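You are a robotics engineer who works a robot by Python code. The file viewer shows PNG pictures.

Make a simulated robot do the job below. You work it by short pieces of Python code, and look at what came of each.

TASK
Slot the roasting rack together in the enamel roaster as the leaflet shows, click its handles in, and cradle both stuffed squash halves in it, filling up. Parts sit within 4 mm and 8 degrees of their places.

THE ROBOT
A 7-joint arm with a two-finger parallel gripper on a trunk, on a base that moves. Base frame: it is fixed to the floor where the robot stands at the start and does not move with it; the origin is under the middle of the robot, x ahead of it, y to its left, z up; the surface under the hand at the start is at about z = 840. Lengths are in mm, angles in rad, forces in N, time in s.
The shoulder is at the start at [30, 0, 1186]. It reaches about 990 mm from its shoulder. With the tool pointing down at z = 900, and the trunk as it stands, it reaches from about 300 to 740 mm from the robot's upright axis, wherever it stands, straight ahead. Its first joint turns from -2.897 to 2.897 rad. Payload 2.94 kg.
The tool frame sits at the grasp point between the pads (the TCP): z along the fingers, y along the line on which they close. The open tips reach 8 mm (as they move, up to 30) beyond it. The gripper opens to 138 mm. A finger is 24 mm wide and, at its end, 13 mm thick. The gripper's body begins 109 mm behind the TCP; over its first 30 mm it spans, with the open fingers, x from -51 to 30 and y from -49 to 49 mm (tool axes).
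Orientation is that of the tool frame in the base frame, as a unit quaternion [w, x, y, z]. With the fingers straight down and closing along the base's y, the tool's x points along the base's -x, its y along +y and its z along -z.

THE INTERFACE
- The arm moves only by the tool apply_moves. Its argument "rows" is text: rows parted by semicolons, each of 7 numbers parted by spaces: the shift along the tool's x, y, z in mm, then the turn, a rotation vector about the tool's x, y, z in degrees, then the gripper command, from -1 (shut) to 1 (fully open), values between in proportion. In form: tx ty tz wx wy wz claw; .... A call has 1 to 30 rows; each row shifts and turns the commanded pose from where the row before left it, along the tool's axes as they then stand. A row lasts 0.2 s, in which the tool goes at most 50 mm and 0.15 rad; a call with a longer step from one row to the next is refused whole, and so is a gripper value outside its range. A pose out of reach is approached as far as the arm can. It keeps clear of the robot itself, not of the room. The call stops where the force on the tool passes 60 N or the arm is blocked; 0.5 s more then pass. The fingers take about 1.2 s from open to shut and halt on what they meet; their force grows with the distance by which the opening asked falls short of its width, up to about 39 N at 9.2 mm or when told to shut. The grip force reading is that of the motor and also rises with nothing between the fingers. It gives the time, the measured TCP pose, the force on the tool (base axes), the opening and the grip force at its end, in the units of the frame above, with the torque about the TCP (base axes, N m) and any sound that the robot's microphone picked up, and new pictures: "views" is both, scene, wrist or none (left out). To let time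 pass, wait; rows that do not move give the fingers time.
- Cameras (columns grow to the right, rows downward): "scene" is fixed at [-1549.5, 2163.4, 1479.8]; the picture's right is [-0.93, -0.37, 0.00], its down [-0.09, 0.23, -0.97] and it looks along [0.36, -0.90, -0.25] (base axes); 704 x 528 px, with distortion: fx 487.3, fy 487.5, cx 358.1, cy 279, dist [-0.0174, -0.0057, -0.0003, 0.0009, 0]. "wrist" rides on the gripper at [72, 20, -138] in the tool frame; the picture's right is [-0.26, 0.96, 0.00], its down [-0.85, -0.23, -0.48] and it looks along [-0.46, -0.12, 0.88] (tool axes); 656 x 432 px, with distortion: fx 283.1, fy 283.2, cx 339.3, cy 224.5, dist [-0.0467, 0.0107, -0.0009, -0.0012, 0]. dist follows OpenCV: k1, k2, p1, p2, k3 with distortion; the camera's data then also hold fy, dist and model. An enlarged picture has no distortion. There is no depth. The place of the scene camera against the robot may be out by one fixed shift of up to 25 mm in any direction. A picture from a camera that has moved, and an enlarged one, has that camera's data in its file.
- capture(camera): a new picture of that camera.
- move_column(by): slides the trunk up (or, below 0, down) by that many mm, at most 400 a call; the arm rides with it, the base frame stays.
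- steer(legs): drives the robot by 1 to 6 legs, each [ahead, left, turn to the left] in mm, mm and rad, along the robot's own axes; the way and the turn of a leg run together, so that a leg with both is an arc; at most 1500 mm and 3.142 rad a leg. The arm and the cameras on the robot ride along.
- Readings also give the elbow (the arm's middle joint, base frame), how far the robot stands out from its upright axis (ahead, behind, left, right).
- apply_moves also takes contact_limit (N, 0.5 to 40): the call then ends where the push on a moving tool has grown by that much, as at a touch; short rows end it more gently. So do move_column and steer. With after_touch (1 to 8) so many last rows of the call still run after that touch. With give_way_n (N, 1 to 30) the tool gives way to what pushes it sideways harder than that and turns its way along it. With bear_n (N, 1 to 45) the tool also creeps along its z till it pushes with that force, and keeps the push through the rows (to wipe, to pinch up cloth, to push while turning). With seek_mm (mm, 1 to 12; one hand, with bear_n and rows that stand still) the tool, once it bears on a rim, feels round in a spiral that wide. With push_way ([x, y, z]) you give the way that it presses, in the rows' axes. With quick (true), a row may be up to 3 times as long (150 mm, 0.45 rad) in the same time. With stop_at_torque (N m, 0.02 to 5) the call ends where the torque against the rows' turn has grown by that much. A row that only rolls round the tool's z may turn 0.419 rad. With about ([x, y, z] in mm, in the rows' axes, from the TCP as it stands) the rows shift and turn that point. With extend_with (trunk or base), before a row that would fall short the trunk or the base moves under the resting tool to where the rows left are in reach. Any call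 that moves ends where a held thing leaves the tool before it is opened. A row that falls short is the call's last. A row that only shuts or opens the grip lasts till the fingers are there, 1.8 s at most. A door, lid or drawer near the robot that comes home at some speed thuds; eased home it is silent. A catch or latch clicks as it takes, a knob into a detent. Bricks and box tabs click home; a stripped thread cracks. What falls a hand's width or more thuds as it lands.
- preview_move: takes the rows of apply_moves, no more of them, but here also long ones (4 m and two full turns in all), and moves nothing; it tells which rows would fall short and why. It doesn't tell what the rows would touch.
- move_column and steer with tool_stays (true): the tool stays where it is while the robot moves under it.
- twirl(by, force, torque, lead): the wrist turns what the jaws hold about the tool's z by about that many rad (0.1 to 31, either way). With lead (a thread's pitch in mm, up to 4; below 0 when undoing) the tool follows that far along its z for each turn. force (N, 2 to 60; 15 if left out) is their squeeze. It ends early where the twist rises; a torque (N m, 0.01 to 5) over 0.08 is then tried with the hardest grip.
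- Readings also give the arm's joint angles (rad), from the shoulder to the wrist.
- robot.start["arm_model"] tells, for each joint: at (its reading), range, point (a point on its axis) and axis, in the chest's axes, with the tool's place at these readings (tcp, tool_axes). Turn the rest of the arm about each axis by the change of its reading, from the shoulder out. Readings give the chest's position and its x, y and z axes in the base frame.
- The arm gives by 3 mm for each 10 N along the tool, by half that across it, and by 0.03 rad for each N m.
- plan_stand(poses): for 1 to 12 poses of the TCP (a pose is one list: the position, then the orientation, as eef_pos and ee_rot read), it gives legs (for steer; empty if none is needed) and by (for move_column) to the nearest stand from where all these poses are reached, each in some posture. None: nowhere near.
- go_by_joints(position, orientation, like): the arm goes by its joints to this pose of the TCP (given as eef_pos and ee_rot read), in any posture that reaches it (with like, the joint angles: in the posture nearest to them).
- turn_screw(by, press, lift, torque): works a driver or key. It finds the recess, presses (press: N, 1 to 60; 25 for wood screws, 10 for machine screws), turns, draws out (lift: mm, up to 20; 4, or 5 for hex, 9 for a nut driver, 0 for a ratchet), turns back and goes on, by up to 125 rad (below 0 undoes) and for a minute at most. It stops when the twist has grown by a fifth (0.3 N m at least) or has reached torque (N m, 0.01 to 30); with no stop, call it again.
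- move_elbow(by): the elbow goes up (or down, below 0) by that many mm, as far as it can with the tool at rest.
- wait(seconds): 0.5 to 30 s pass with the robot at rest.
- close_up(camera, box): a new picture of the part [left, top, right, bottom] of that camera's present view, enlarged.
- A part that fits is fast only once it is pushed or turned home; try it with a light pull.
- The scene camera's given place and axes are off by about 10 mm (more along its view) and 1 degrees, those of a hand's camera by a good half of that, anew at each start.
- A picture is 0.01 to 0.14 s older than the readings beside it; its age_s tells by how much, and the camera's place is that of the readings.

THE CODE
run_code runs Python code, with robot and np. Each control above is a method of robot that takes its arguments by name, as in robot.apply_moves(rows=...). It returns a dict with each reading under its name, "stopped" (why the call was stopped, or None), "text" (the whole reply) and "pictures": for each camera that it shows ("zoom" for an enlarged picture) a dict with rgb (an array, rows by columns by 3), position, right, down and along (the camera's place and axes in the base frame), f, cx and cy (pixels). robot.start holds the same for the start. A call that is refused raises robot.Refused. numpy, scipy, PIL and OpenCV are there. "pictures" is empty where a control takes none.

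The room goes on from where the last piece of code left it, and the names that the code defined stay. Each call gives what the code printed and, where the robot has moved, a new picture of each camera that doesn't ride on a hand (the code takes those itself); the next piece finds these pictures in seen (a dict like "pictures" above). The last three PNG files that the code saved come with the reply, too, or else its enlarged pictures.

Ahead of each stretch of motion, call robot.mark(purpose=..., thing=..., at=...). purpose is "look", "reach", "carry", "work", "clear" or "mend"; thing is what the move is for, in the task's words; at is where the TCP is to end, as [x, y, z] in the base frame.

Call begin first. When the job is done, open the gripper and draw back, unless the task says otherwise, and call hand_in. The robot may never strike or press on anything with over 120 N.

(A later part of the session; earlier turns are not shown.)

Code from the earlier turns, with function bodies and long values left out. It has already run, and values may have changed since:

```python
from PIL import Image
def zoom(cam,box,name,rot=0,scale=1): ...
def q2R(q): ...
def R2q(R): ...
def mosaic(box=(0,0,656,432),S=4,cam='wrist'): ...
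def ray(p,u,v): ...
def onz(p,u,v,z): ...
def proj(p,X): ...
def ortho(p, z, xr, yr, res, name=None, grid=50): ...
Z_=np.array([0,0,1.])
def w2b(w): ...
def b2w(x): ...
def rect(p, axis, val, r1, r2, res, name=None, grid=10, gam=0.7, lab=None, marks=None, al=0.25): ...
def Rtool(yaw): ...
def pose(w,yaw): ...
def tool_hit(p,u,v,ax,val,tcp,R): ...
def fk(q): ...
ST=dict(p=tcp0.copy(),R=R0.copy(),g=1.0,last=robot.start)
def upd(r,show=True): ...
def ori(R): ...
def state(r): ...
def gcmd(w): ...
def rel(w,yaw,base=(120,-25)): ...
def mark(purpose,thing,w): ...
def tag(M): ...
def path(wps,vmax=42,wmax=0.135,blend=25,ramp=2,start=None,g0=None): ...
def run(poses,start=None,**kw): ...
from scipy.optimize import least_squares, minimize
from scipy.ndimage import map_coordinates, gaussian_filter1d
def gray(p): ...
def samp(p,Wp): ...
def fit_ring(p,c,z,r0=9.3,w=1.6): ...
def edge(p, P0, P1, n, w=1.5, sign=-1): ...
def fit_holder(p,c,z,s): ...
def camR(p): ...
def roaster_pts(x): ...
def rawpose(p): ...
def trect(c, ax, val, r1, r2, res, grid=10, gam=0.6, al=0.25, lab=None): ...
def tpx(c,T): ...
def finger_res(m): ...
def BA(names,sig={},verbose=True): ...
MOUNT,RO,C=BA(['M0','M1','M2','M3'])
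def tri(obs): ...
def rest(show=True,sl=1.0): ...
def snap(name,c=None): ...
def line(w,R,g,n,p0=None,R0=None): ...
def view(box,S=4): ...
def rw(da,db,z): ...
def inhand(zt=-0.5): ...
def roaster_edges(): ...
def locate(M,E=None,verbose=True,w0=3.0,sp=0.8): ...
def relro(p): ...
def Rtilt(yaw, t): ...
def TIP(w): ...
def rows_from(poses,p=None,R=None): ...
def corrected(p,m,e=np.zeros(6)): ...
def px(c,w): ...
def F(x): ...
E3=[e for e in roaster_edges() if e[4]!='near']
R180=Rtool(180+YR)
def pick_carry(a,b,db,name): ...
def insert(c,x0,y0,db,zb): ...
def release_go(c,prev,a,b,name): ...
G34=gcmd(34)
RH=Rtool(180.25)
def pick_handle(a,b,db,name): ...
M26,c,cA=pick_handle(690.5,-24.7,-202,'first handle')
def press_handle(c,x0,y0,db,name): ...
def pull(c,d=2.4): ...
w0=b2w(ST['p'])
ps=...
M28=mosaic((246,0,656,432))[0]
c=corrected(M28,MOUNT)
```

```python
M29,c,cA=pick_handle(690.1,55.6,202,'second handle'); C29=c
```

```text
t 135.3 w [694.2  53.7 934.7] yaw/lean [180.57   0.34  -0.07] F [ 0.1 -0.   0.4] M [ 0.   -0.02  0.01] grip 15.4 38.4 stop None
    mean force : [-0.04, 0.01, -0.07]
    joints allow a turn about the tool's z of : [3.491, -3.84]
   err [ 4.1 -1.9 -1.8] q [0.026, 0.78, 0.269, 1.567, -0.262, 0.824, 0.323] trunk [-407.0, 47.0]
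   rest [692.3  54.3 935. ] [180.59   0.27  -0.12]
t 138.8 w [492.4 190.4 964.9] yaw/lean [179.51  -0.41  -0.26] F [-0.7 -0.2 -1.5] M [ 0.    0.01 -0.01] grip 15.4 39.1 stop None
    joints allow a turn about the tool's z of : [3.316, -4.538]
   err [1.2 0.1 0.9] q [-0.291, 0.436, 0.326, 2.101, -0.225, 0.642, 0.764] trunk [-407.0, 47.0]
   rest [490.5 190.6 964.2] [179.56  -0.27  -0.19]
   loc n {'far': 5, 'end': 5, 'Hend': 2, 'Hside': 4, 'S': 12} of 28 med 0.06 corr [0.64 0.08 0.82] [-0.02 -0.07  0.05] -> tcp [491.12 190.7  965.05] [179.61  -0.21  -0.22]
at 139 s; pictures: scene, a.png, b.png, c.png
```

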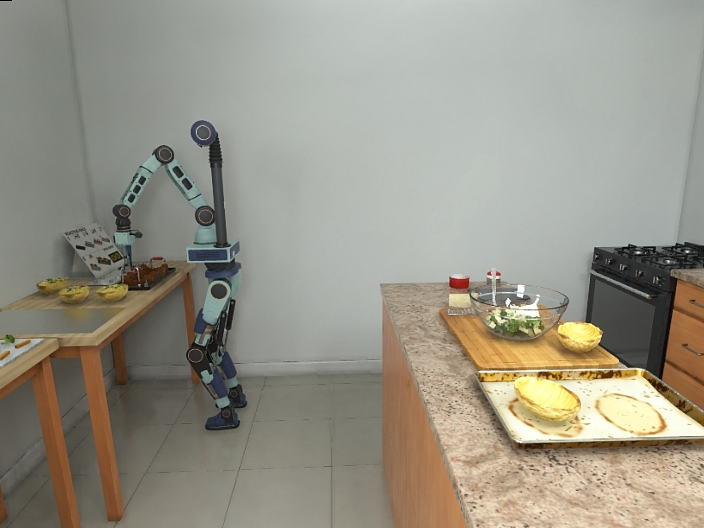

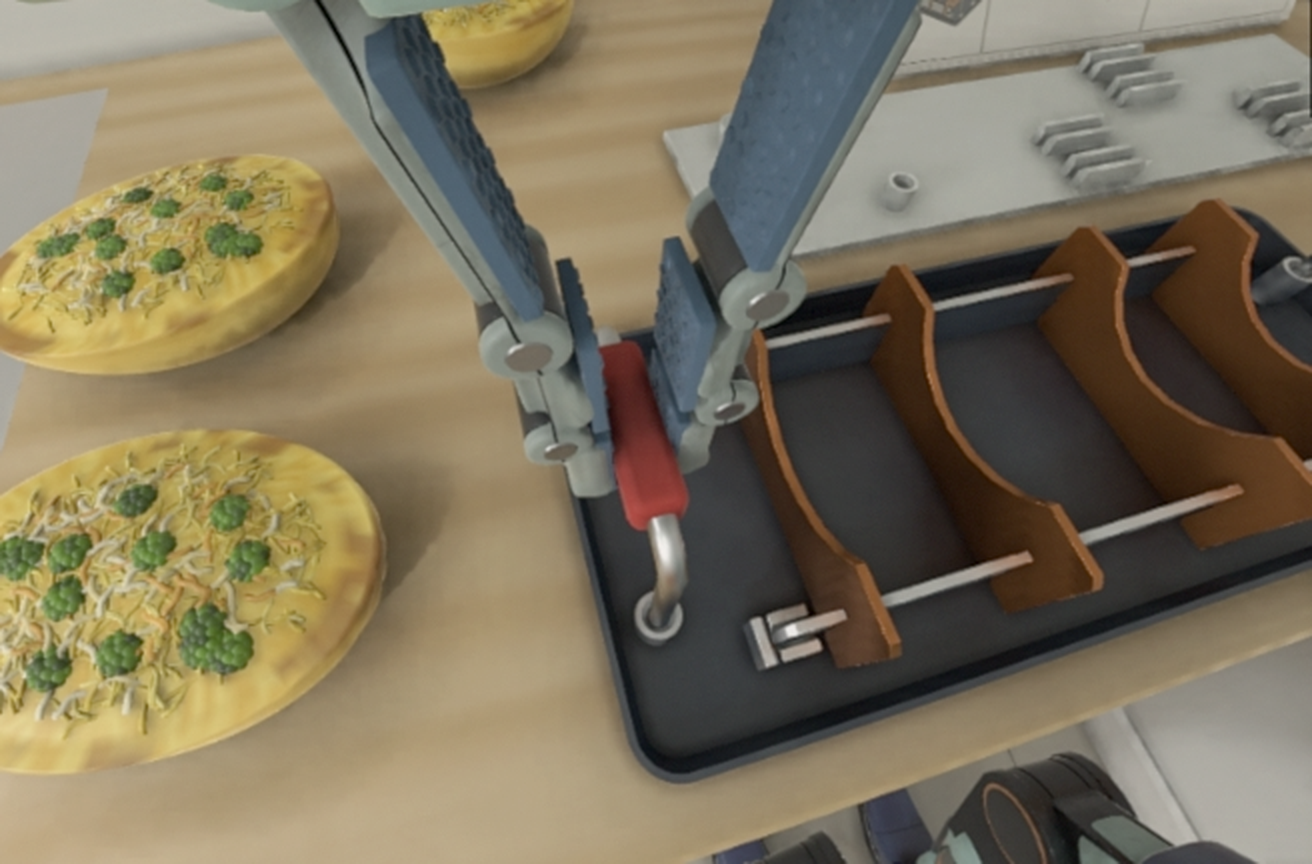

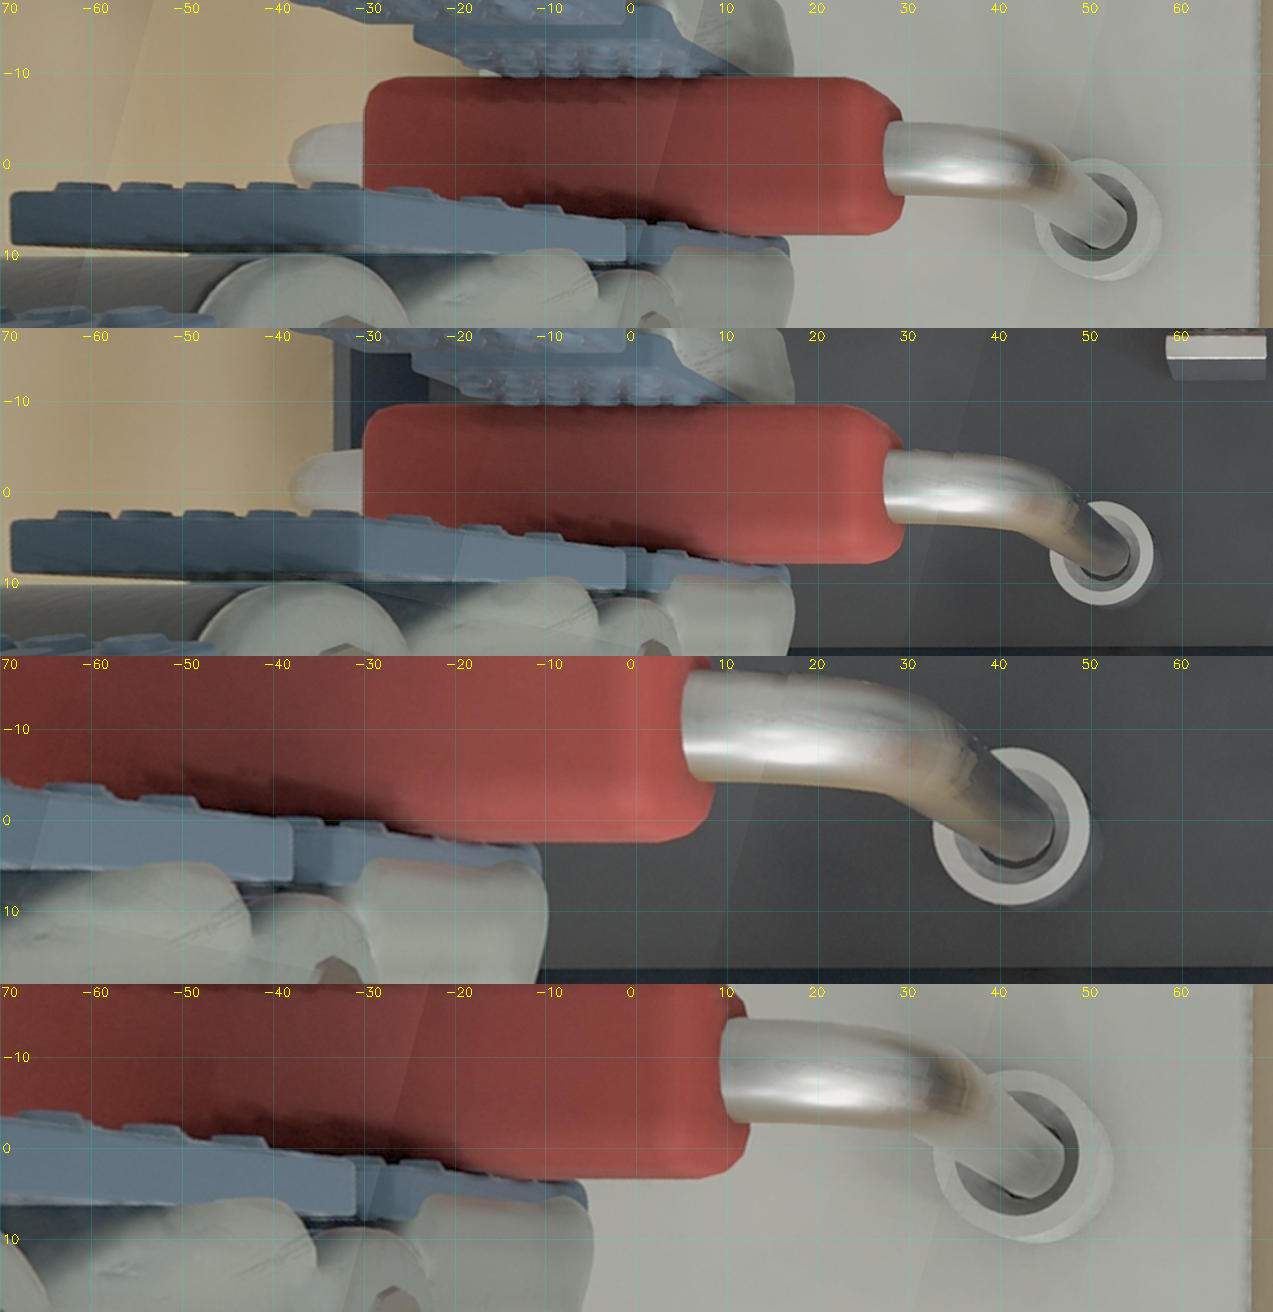

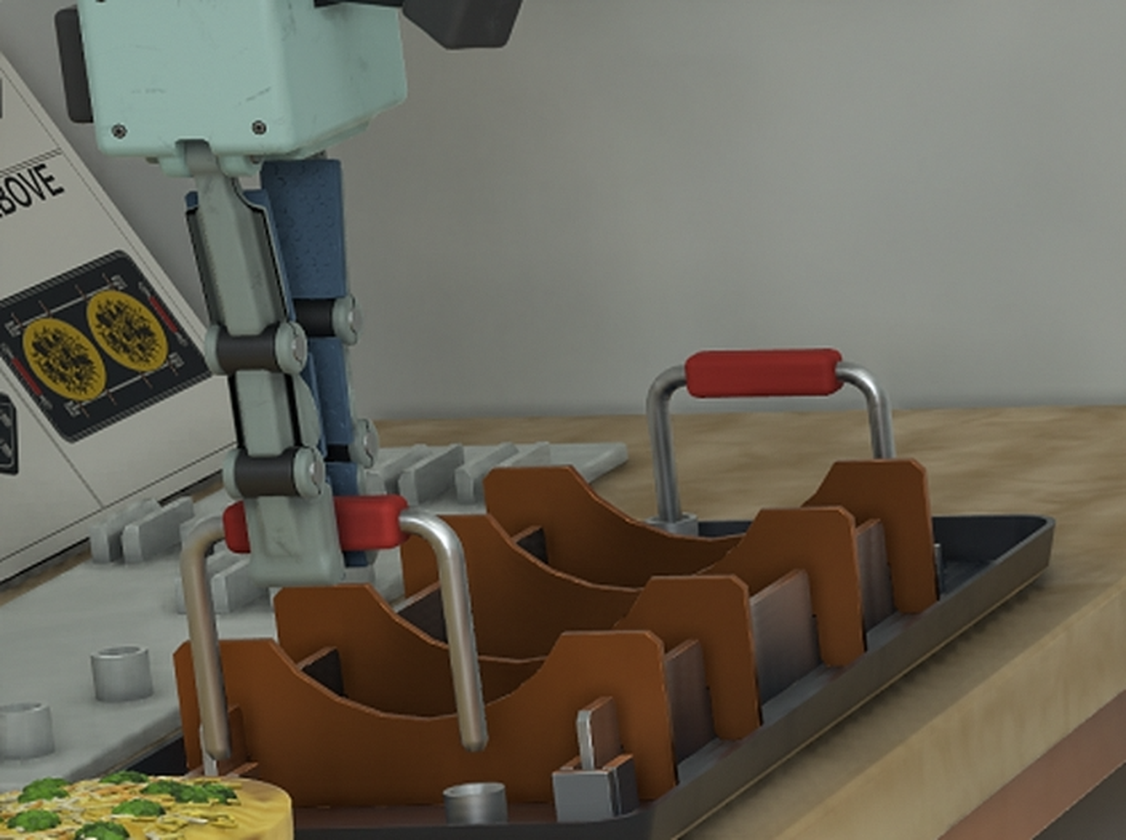

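```python
M30,c,r=press_handle(c,2.1,0.1,202,'second handle')
if 'heard' in r:
    c,r=pull(c,3.0)
Image.fromarray(np.hstack([rect(k,'z',905,(420,760),(260,470),0.48,grid=10,lab=20,al=0.12) for k in(C['M1'],C['M2'],C29)])).save('b.png')
```

```text
t 141.1 w [494.6 190.6 930.9] yaw/lean [179.51   0.02   0.11] F [-4.4 -2.4 23.6] M [-0.25  0.17  0.03] grip 15.4 39.3 stop None
    joints allow a turn about the tool's z of : [3.491, -4.538]
    heard : snap
   err [1.3 0.4 9.9] q [-0.326, 0.517, 0.284, 2.108, -0.267, 0.55, 0.798] trunk [-407.0, 47.0]
   rest [492.8 190.3 931. ] [179.61   0.1    0.15]
oint angles: [-0.326, 0.517, 0.284, 2.108, -0.267, 0.55, 0.798]
elbow: [290.5, 185.3, 1483.7]
joints allow a turn about the tool's z of: [3.491, -4.538]
trunk travel left (down, up): [-407.0, 47.0]
robot x, y, heading: [116.4, 26.4, 0.414]
stands out: [427.0, 283.0, 283.0, 283.0]
chest position: [114.6, 24.5, 1187.9]
chest axes: [[0.9151, 0.4033, 0.002], [-0.4033, 0.9151, 0.0011], [-0.0014, -0.0018, 1.0]]
heard: snap
   loc n {'far': 7, 'end': 4, 'Hend': 2, 'Hside': 4, 'S': 6} of 23 med 0.06 corr [0.24 0.24 0.65] [-0.09 -0.06  0.03] -> tcp [493.07 190.51 931.62] [179.64   0.16   0.06]
t 142.2 w [494.6 190.6 930.9] yaw/lean [179.51   0.02   0.11] F [-3.9 -2.1 18.2] M [-0.18  0.14 -0.01] grip 15.4 38.6 stop None
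    mean force : [-3.35, -3.39, 17.63]
    joints allow a turn about the tool's z of : [3.491, -4.538]
   err [ 1.5  0.1 -3.7] q [-0.325, 0.515, 0.284, 2.11, -0.267, 0.55, 0.798] trunk [-407.0, 47.0]
   rest [492.9 190.2 931. ] [179.6    0.11   0.19]
   loc n {'far': 7, 'end': 4, 'Hend': 2, 'Hside': 4, 'S': 6} of 23 med 0.03 corr [0.19 0.27 0.64] [-0.08 -0.06  0.02] -> tcp [493.09 190.5  931.61] [179.63   0.16   0.11]
at 142 s; pictures: scene, a.png, c.png, b.png
```

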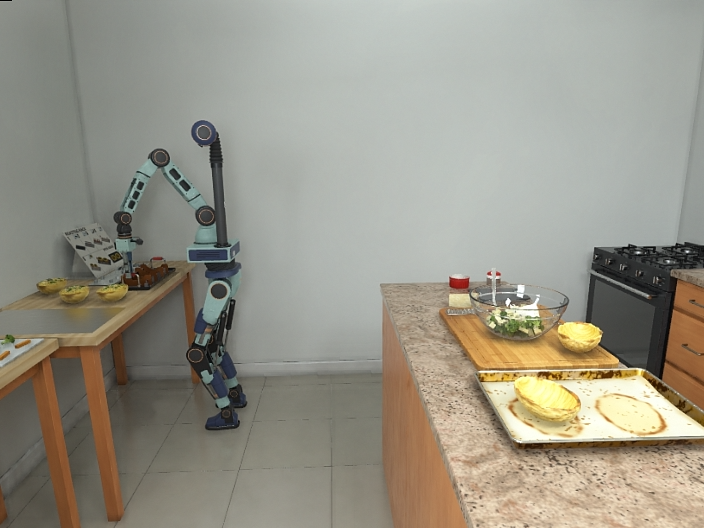

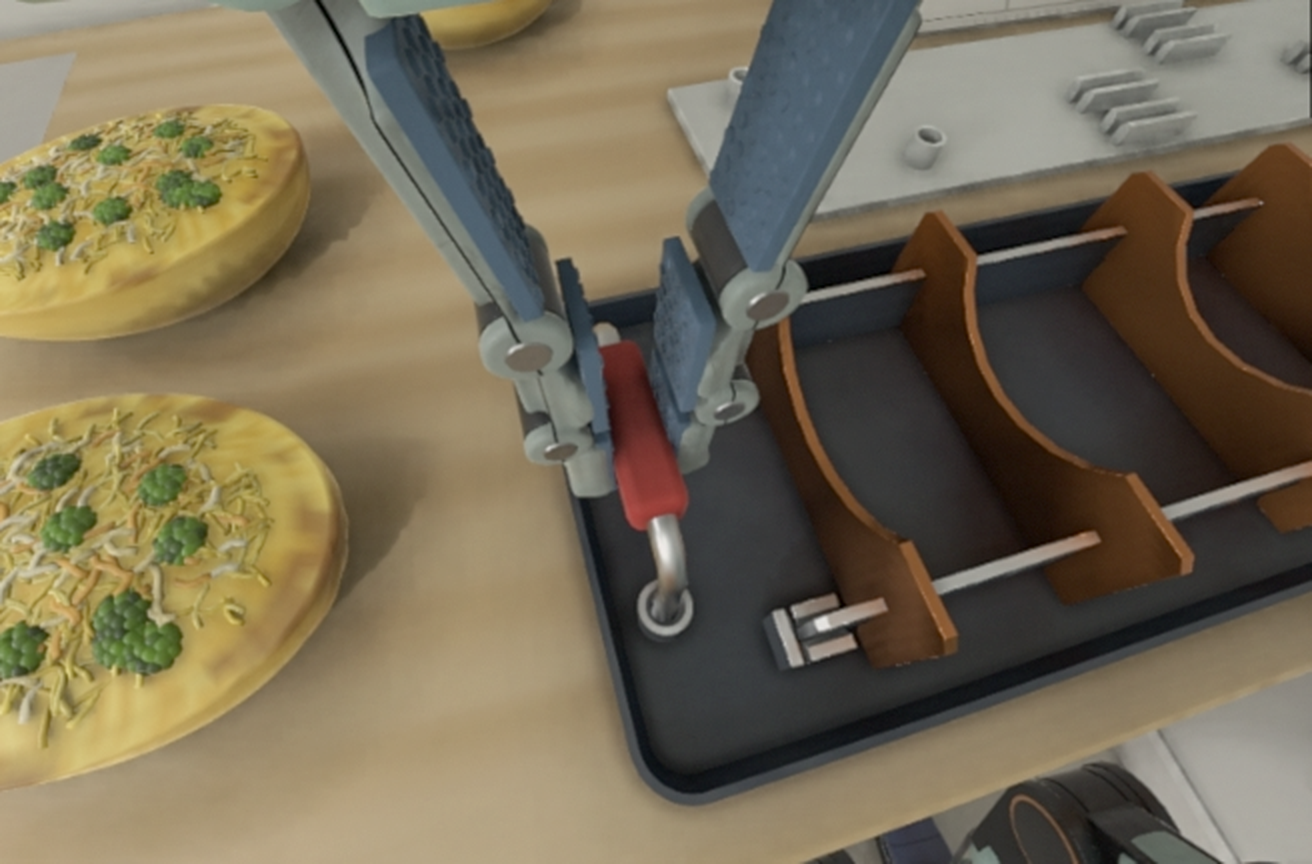

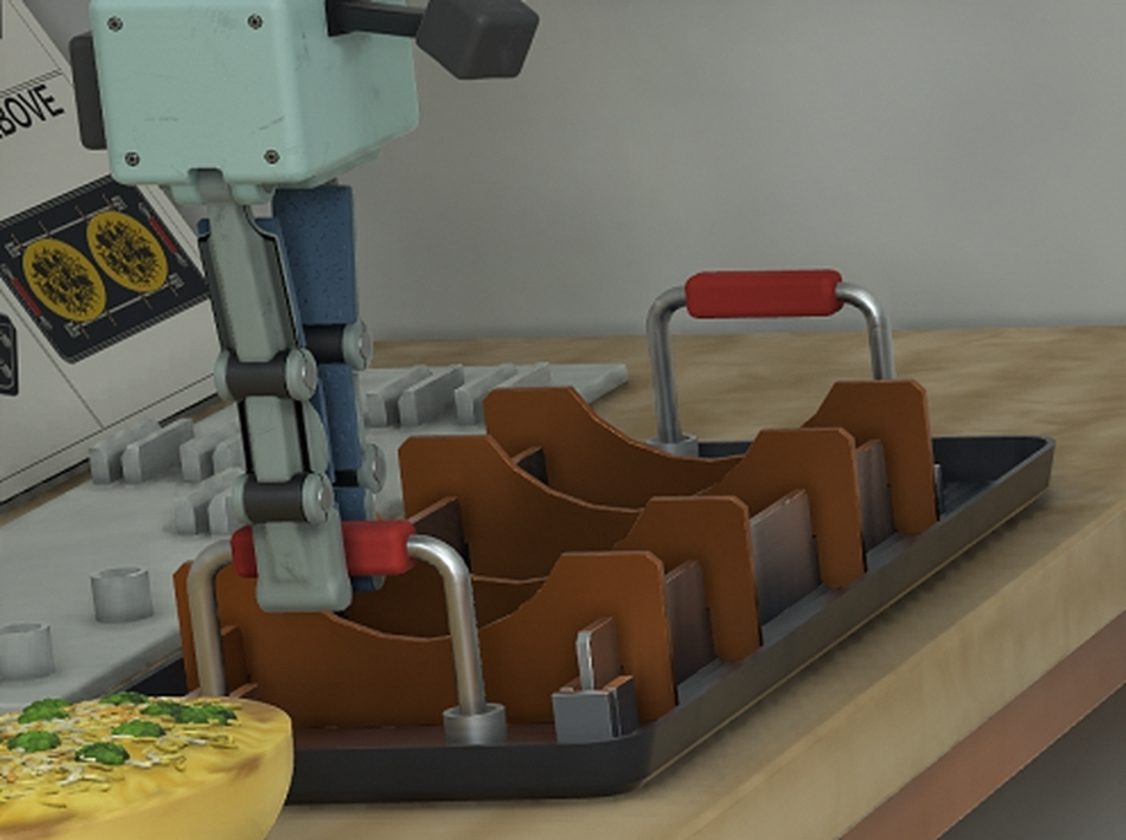

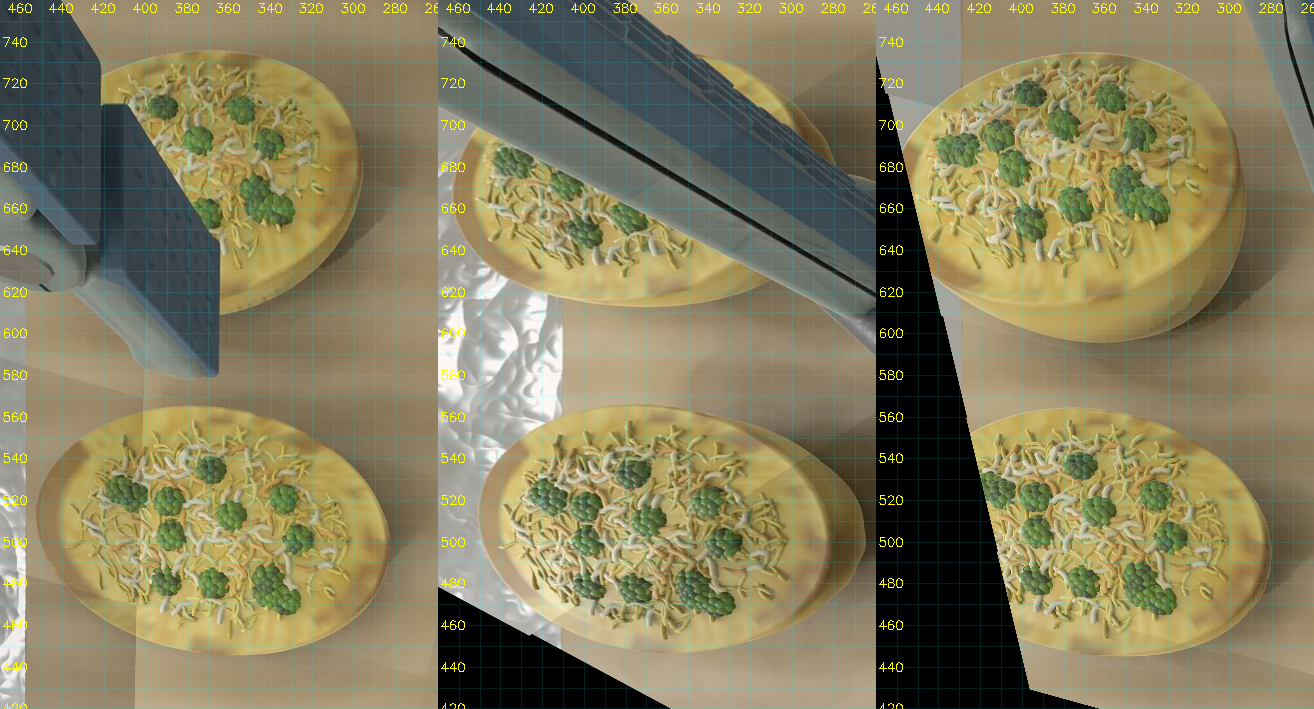

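```python
c,r=pull(c,10.5); CH=c
def fit_ell(k,z,x0,sel=None,w=5):
    x=np.array(x0,float)
    for it in range(4):
        th=np.linspace(0,2*np.pi,120,endpoint=False)
        u=np.array([np.sin(x[2]),np.cos(x[2])]); v=np.array([u[1],-u[0]])
        P=x[:2]+np.outer(np.cos(th)*x[3],u)+np.outer(np.sin(th)*x[4],v); N=np.outer(np.cos(th)/x[3],u)+np.outer(np.sin(th)/x[4],v); N/=np.linalg.norm(N,axis=1)[:,None]
        cam=b2w(k['position']); d=cam[:2]-P; keep=((d*N).sum(1)/(cam[2]-z))<0.1
        if sel is not None: keep&=sel(P)
        t=np.arange(-w,w,0.1); Q=P[:,None,:]+t[None,:,None]*N[:,None,:]
        uv=proj(k,w2b(np.concatenate([Q,np.full(Q.shape[:2]+(1,),z)],-1)))
        ch=[map_coordinates(k['rgb'][...,i].astype(float),[uv[...,1],uv[...,0]],order=1) for i in range(3)]
        keep&=(sum(ch).min(1)>3)
        g=sum(np.abs(gaussian_filter1d(q,2,axis=1,order=1)) for q in ch); E=Q[np.arange(120),g.argmax(1)][keep]
        def f(y):
            u=np.array([np.sin(y[2]),np.cos(y[2])]); v=np.array([u[1],-u[0]]); D=E-y[:2]
            return np.r_[(np.hypot(D@u/y[3],D@v/y[4])-1)*70,(y[3]-x0[3])/3,(y[4]-x0[4])/3]
        s=least_squares(f,x,loss='cauchy',f_scale=0.4,x_scale=[1,1,.02,1,1]); x=s.x; w=max(2,w*0.7)
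    print(x[:2].round(2),np.degrees(x[2]).round(2),x[3:].round(2),len(E),np.median(np.abs(s.fun)).round(2))
    return x
def ellpts(x,n=36):
    th=np.linspace(0,2*np.pi,n,endpoint=False); u=np.array([np.sin(x[2]),np.cos(x[2])]); v=np.array([u[1],-u[0]])
    return list(x[:2]+np.outer(np.cos(th)*x[3],u)+np.outer(np.sin(th)*x[4],v))
for z in(903,904,905):
    print(z); EA=fit_ell(C['M1'],z,[505.7,367.5,0.14,84.5,59.5]); fit_ell(C['M2'],z,EA); fit_ell(C29,z,EA)
EA=fit_ell(C['M1'],904,[505.7,367.5,0.14,84.5,59.5])
EB=np.array([675,378,-0.14,*EA[3:]])
Image.fromarray(np.hstack([rect(k,'z',904,(420,760),(260,480),0.48,grid=10,lab=20,al=0.12,marks=ellpts(EA)+ellpts(EB)) for k in(C['M1'],C['M2'],C29)])).save('b.png')
```

```text
t 143.3 w [495.2 190.1 936.2] yaw/lean [179.74  -0.04   0.36] F [-0.7 -0.5 -0.6] M [-0.04  0.16  0.05] grip 15.4 39.2 stop None
    mean force : [-1.47, -0.85, -3.34]
    joints allow a turn about the tool's z of : [3.491, -4.538]
    heard : pop
   err [ 2.1 -0.4 -5.9] q [-0.312, 0.503, 0.293, 2.11, -0.257, 0.56, 0.784] trunk [-407.0, 47.0]
   rest [494.7 190.2 935. ] [179.56  -0.08   0.23]
   loc n {'far': 6, 'end': 4, 'Hend': 2, 'Hside': 4, 'S': 6} of 22 med 0.04 corr [-0.53  0.32  0.92] [-0.07 -0.05  0.07] -> tcp [494.15 190.54 935.93] [179.63  -0.04   0.17]
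903
[505.98 368.81] 8.87 [85.46 59.43] 93 0.1
[506.26 369.34] 8.69 [84.77 59.46] 72 0.17
[505.85 368.03] 9.56 [85.24 59.23] 46 0.15
904
[505.75 368.44] 8.88 [85.24 59.27] 93 0.11
[506.34 368.01] 8.64 [84.52 59.29] 72 0.18
[505.42 367.33] 9.44 [84.9  58.91] 46 0.18
905
[505.52 368.06] 8.88 [85.   59.11] 93 0.1
[506.41 366.74] 8.64 [84.22 59.1 ] 72 0.17
[505.   366.42] 9.6 [84.43 58.63] 46 0.14
[505.75 368.44] 8.88 [85.24 59.27] 93 0.11
at 143 s; pictures: scene, b.png
```

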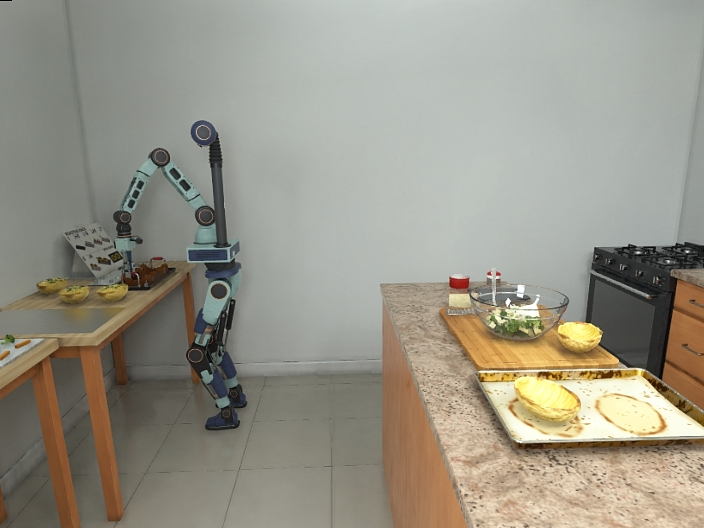

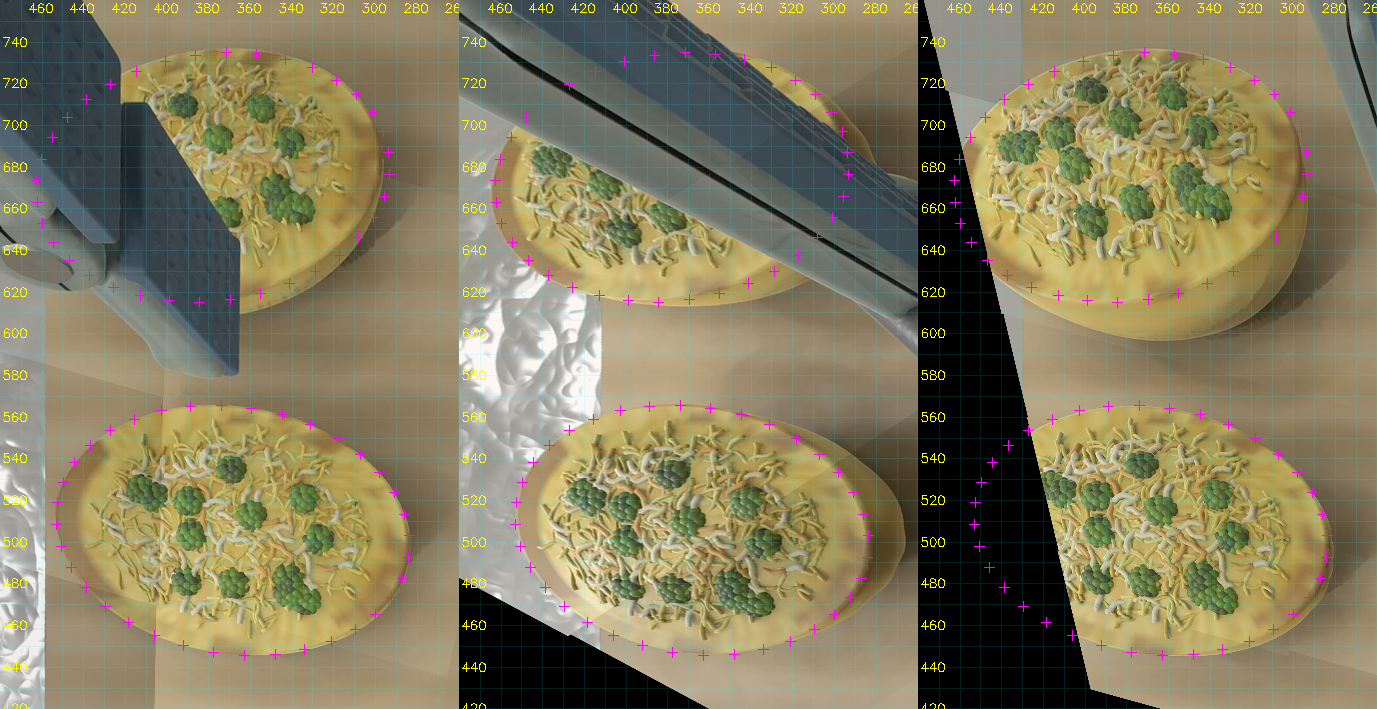

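```python
ST['p']=CH['tcp']; ST['R']=CH['R']
mark('work','second handle',rw(2.1,202,931.6))
r=run(path([(rw(2.3,201.9,961),R180,-1)],vmax=10,ramp=1)); rest()
M=mosaic()[0]; c=locate(M,E=E3)
ST['p']=c['tcp']; ST['R']=c['R']
ps=line(rw(2.1,201.9,956),R180,-1,1); ps+=line(rw(2.1,201.9,913),R180,-1,9,p0=ps[-1][0],R0=R180)
r=run(ps,contact_limit=33); rest()
M=mosaic()[0]; c=locate(M,E=E3)
snap('a.png'); zoom('scene',[110,240,180,293],'c.png',scale=1.6)
Image.fromarray(np.vstack([trect(k,2,z,(-18,18),(-70,70),0.11,grid=10,al=0.15) for k,z in((cA,7),(c,7))])).save('b.png')
```

```text
t 144.5 w [495.7 190.7 960.9] yaw/lean [179.62   0.21   0.42] F [ 0.3  0.3 -0.9] M [-0.03  0.03 -0.03] grip 15.4 38.8 stop None
    joints allow a turn about the tool's z of : [3.316, -4.538]
   err [ 2.3  0.5 -0.1] q [-0.293, 0.443, 0.316, 2.108, -0.227, 0.614, 0.759] trunk [-407.0, 47.0]
   rest [493.6 189.4 961.5] [179.64   0.18   0.34]
   loc n {'far': 5, 'end': 4, 'Hend': 3, 'Hside': 4, 'S': 10} of 27 med 0.06 corr [ 0.4   0.66 -1.04] [-0.02 -0.07 -0.  ] -> tcp [494.04 190.08 960.47] [179.64   0.25   0.32]
t 147.0 w [493.9 191.2 931.9] yaw/lean [180.1    0.34  -0.07] F [-1.9 -2.3  2.8] M [ 0.09 -0.13 -0.01] grip 15.4 38.5 stop stopped in row 10: the force on the tool changed by as much as was asked; the commanded pose now lies on the row's line, as far along as the tool got
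    joints allow a turn about the tool's z of : [3.491, -4.538]
    heard : snap
    stopped in row 10 : the force on the tool changed by as much as was asked; the commanded pose now lies on the row's line, as far along as the tool got
   err [ 0.6  1.  18.9] q [-0.307, 0.513, 0.309, 2.114, -0.297, 0.552, 0.819] trunk [-408.0, 46.0]
   rest [494.  190.8 931.1] [180.09   0.36  -0.14]
   loc n {'far': 7, 'end': 4, 'Hend': 2, 'Hside': 4, 'S': 7} of 24 med 0.03 corr [-0.87 -0.15  0.31] [-0.01 -0.03 -0.03] -> tcp [493.08 190.63 931.41] [180.07   0.38  -0.15]
at 147 s; pictures: scene, a.png, c.png, b.png
```

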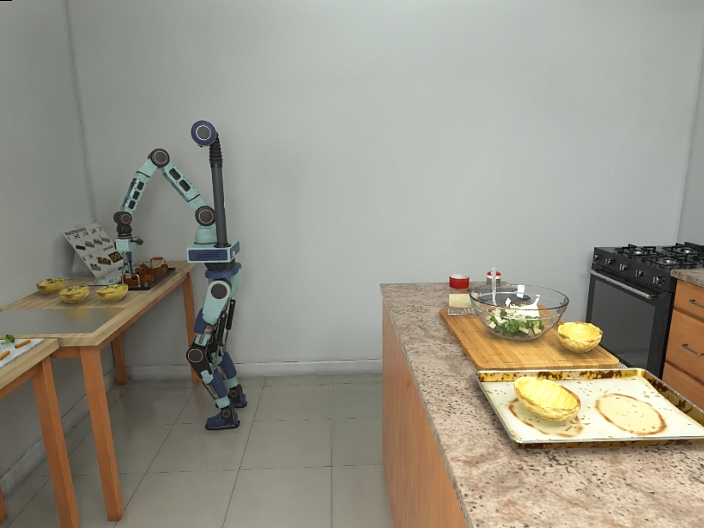

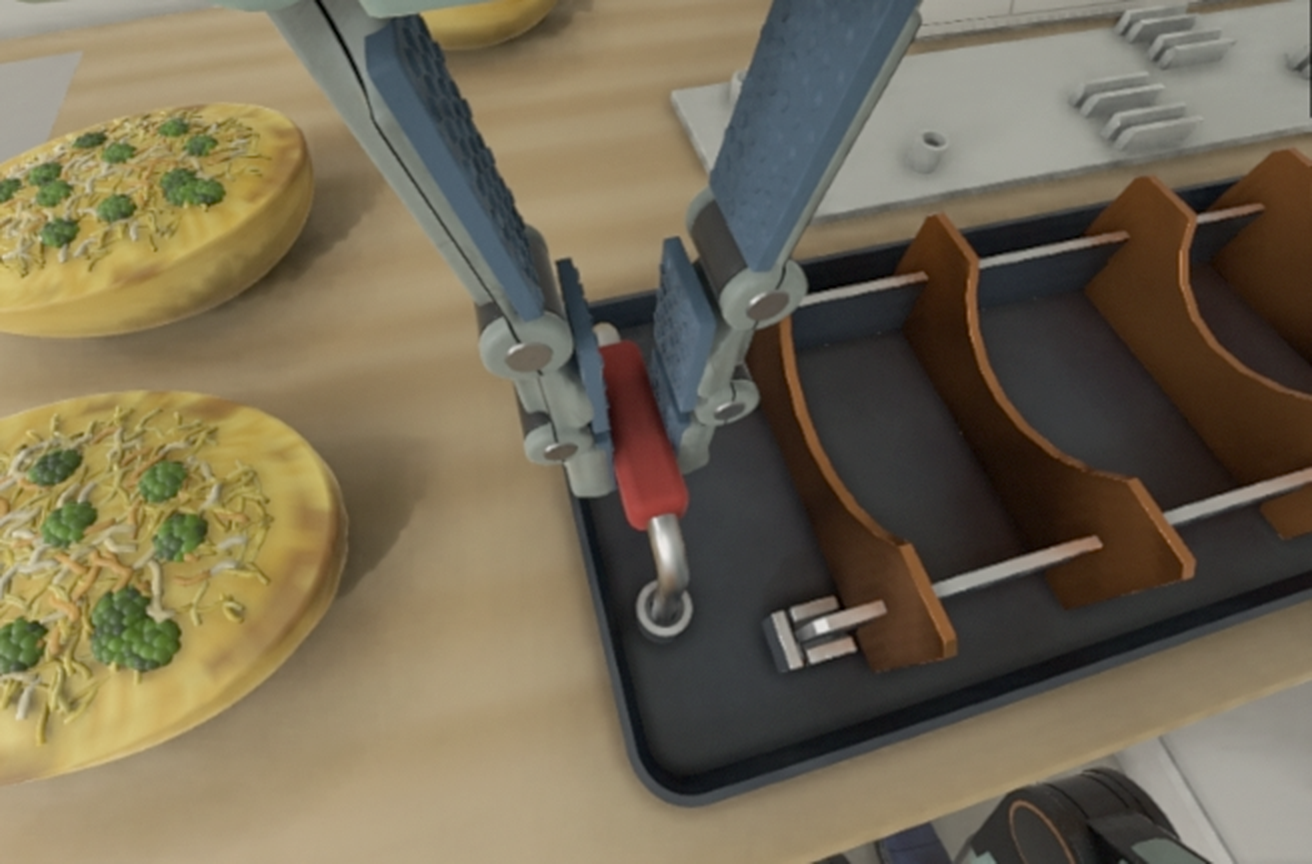

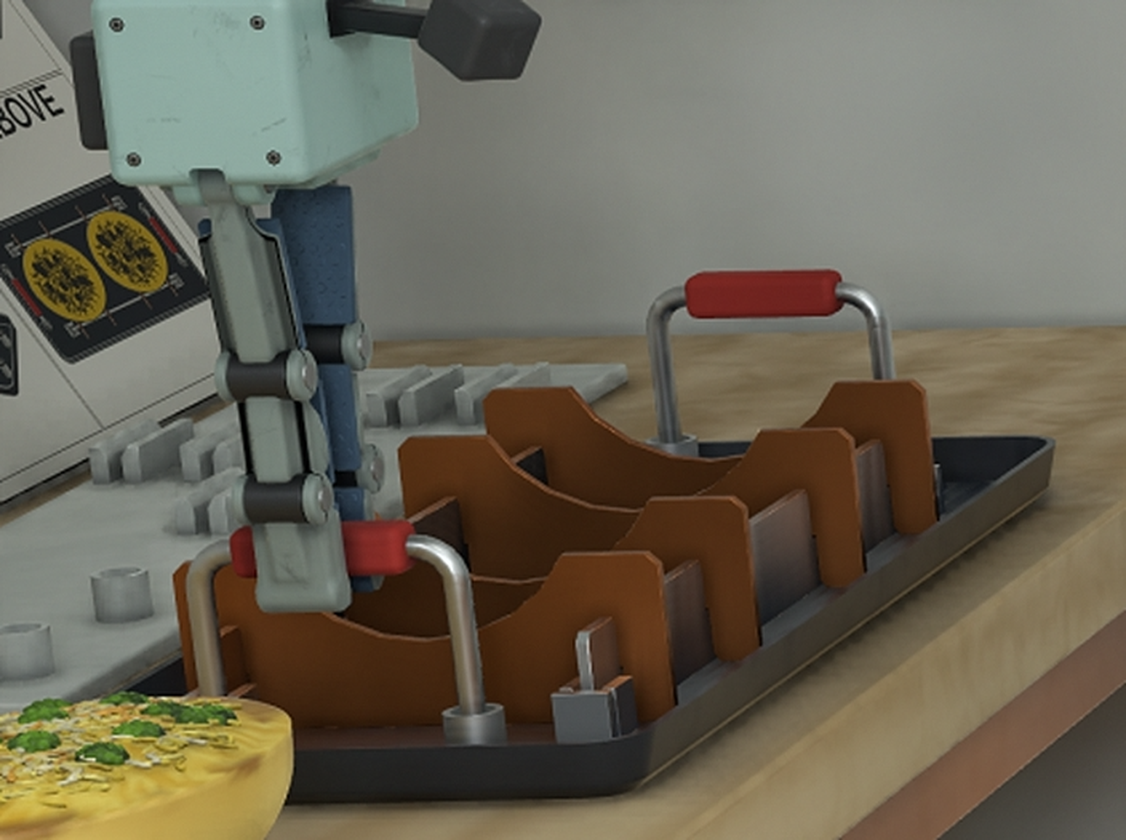

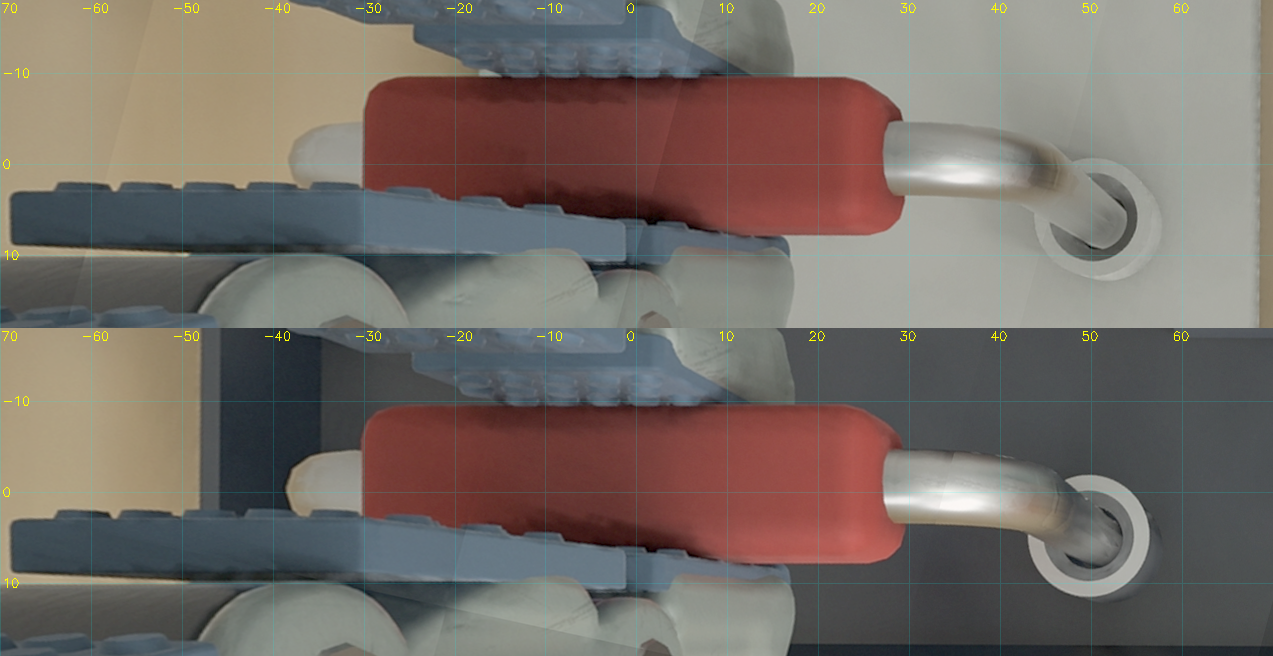

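```python
ST['p']=c['tcp']; ST['R']=c['R']; p0=ST['p']; Rk=ST['R']
r=run([(p0+Z_*2,Rk,-1)]+[(p0+Z_*4,Rk,-1)]*4); rest()
if 'heard' not in r:
    p0=ST['p']; Rk=ST['R']
    r=run([(p0+Z_*2,Rk,-1)]*5); rest()
M=mosaic()[0]; c=locate(M,E=E3)
zoom('scene',[110,240,180,293],'c.png',scale=1.6);
```

```text
t 148.1 w [493.7 191.2 931.9] yaw/lean [180.1    0.47   0.02] F [ 3.1 -0.1 -9. ] M [ 0.09 -0.13 -0.03] grip 15.4 39.0 stop None
    mean force : [2.3, 1.26, -8.66]
    joints allow a turn about the tool's z of : [3.491, -4.538]
   err [ 0.6  0.5 -3.5] q [-0.307, 0.51, 0.309, 2.119, -0.297, 0.546, 0.82] trunk [-408.0, 46.0]
   rest [493.9 190.8 931.1] [180.1    0.39  -0.12]
t 149.2 w [492.9 190.6 937. ] yaw/lean [180.1    0.14   0.09] F [ 1.4  0.7 -0.5] M [ 0.11 -0.07  0.01] grip 15.4 39.1 stop None
    mean force : [0.37, 0.92, -0.44]
    joints allow a turn about the tool's z of : [3.316, -4.538]
    heard : pop
   err [-1.  -0.1  3.9] q [-0.295, 0.503, 0.319, 2.114, -0.284, 0.565, 0.805] trunk [-408.0, 46.0]
   rest [492.5 190.2 937.3] [180.08  -0.03  -0.02]
   loc n {'far': 6, 'end': 4, 'Hend': 2, 'Hside': 4, 'S': 7} of 23 med 0.06 corr [ 0.42  0.09 -0.52] [-0.03 -0.03  0.02] -> tcp [492.89 190.27 936.76] [180.09   0.    -0.05]
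at 149 s; pictures: scene, c.png
```

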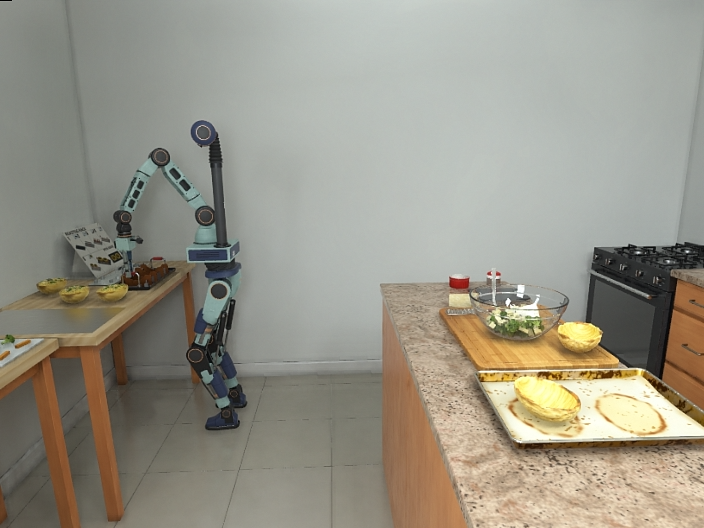

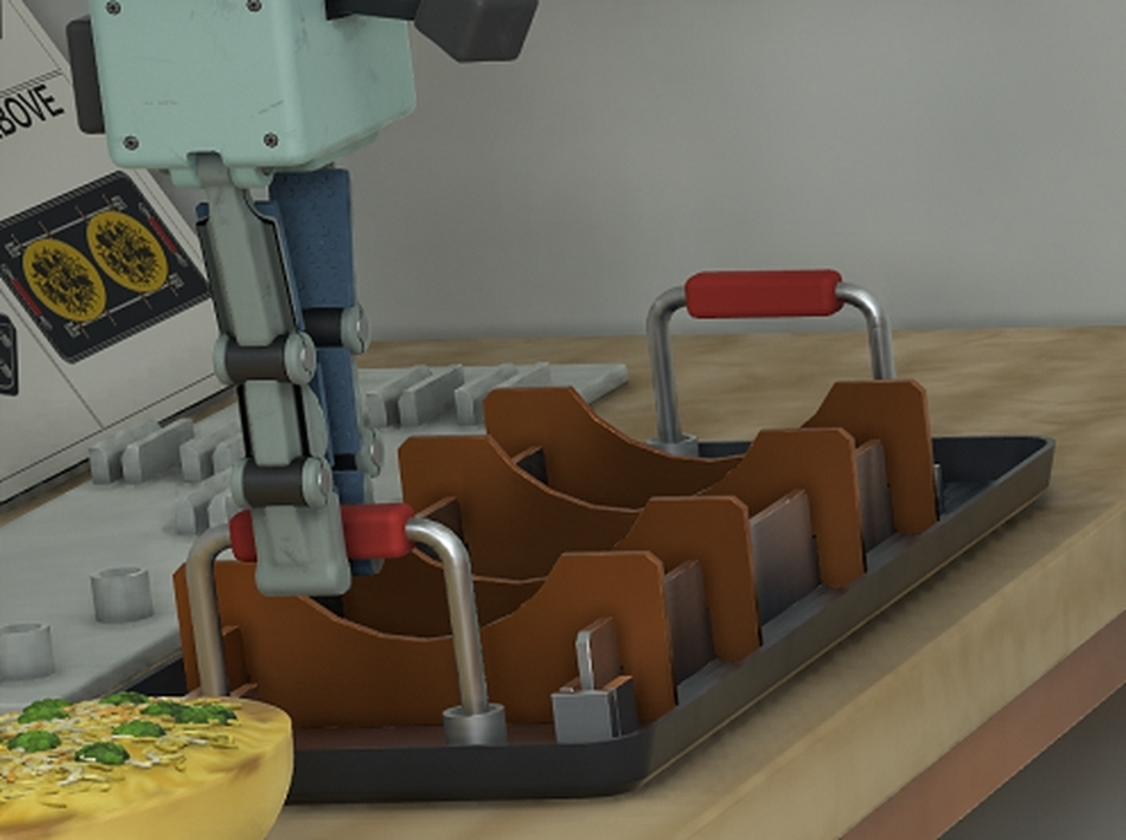

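```python
ST['p']=c['tcp']; ST['R']=c['R']
r=run(path([(rw(2.1,201.9,959),R180,-1)],vmax=10,ramp=1)); rest()
M=mosaic()[0]; c=locate(M,E=E3)
ST['p']=c['tcp']; ST['R']=c['R']
ps=line(rw(2.1,201.9,955),R180,-1,1); ps+=line(rw(2.1,201.9,913),R180,-1,9,p0=ps[-1][0],R0=R180)
r=run(ps,contact_limit=30); rest()
M=mosaic()[0]; c=locate(M,E=E3)
if r.get('heard')=='snap' and r['stopped']:
    c,r=pull(c,2.0)
snap('a.png'); zoom('scene',[110,240,180,293],'c.png',scale=1.6);
```

```text
t 150.4 w [494.1 189.6 960.2] yaw/lean [179.51  -0.25  -0.06] F [-0.8 -0.3 -0.9] M [0.01 0.   0.  ] grip 15.4 39.6 stop None
    joints allow a turn about the tool's z of : [3.316, -4.538]
   err [ 0.9 -0.6  1.2] q [-0.278, 0.454, 0.34, 2.103, -0.251, 0.627, 0.784] trunk [-408.0, 46.0]
   rest [493.5 189.6 959.7] [179.61  -0.1   -0.13]
   loc n {'far': 5, 'end': 5, 'Hend': 2, 'Hside': 4, 'S': 10} of 27 med 0.06 corr [-0.67  0.48 -0.57] [-0.02 -0.02  0.03] -> tcp [492.86 190.04 959.14] [179.64  -0.09  -0.14]
t 152.9 w [493.4 191.2 930.4] yaw/lean [180.1    0.31  -0.18] F [-3.  -2.3  2.8] M [ 0.07 -0.06  0.02] grip 15.4 38.1 stop stopped in row 10: the force on the tool changed by as much as was asked; the commanded pose now lies on the row's line, as far along as the tool got
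    joints allow a turn about the tool's z of : [3.316, -4.538]
    heard : snap
    stopped in row 10 : the force on the tool changed by as much as was asked; the commanded pose now lies on the row's line, as far along as the tool got
   err [ 0.2  1.  17.4] q [-0.312, 0.513, 0.302, 2.112, -0.291, 0.552, 0.813] trunk [-408.0, 46.0]
   rest [493.  190.6 931.9] [180.11   0.28  -0.1 ]
   loc n {'far': 7, 'end': 4, 'Hend': 2, 'Hside': 4, 'S': 7} of 24 med 0.04 corr [ 0.04  0.07 -0.37] [-0.06 -0.03  0.01] -> tcp [493.08 190.62 931.52] [180.12   0.31  -0.16]
t 153.9 w [493.4 191.1 930.4] yaw/lean [180.1    0.31  -0.18] F [-3.6  0.8 -2.4] M [ 0.06 -0.09  0.02] grip 15.4 38.4 stop None
    mean force : [-2.43, -1.02, -2.85]
    joints allow a turn about the tool's z of : [3.491, -4.538]
   err [ 0.3  0.5 -3.1] q [-0.312, 0.513, 0.302, 2.114, -0.291, 0.55, 0.813] trunk [-408.0, 46.0]
   rest [493.1 190.5 932. ] [180.11   0.27  -0.08]
   loc n {'far': 7, 'end': 4, 'Hend': 2, 'Hside': 4, 'S': 7} of 24 med 0.05 corr [ 0.01  0.11 -0.45] [-0.06 -0.03  0.01] -> tcp [493.09 190.58 931.52] [180.12   0.3   -0.14]
at 154 s; pictures: scene, a.png, c.png
```

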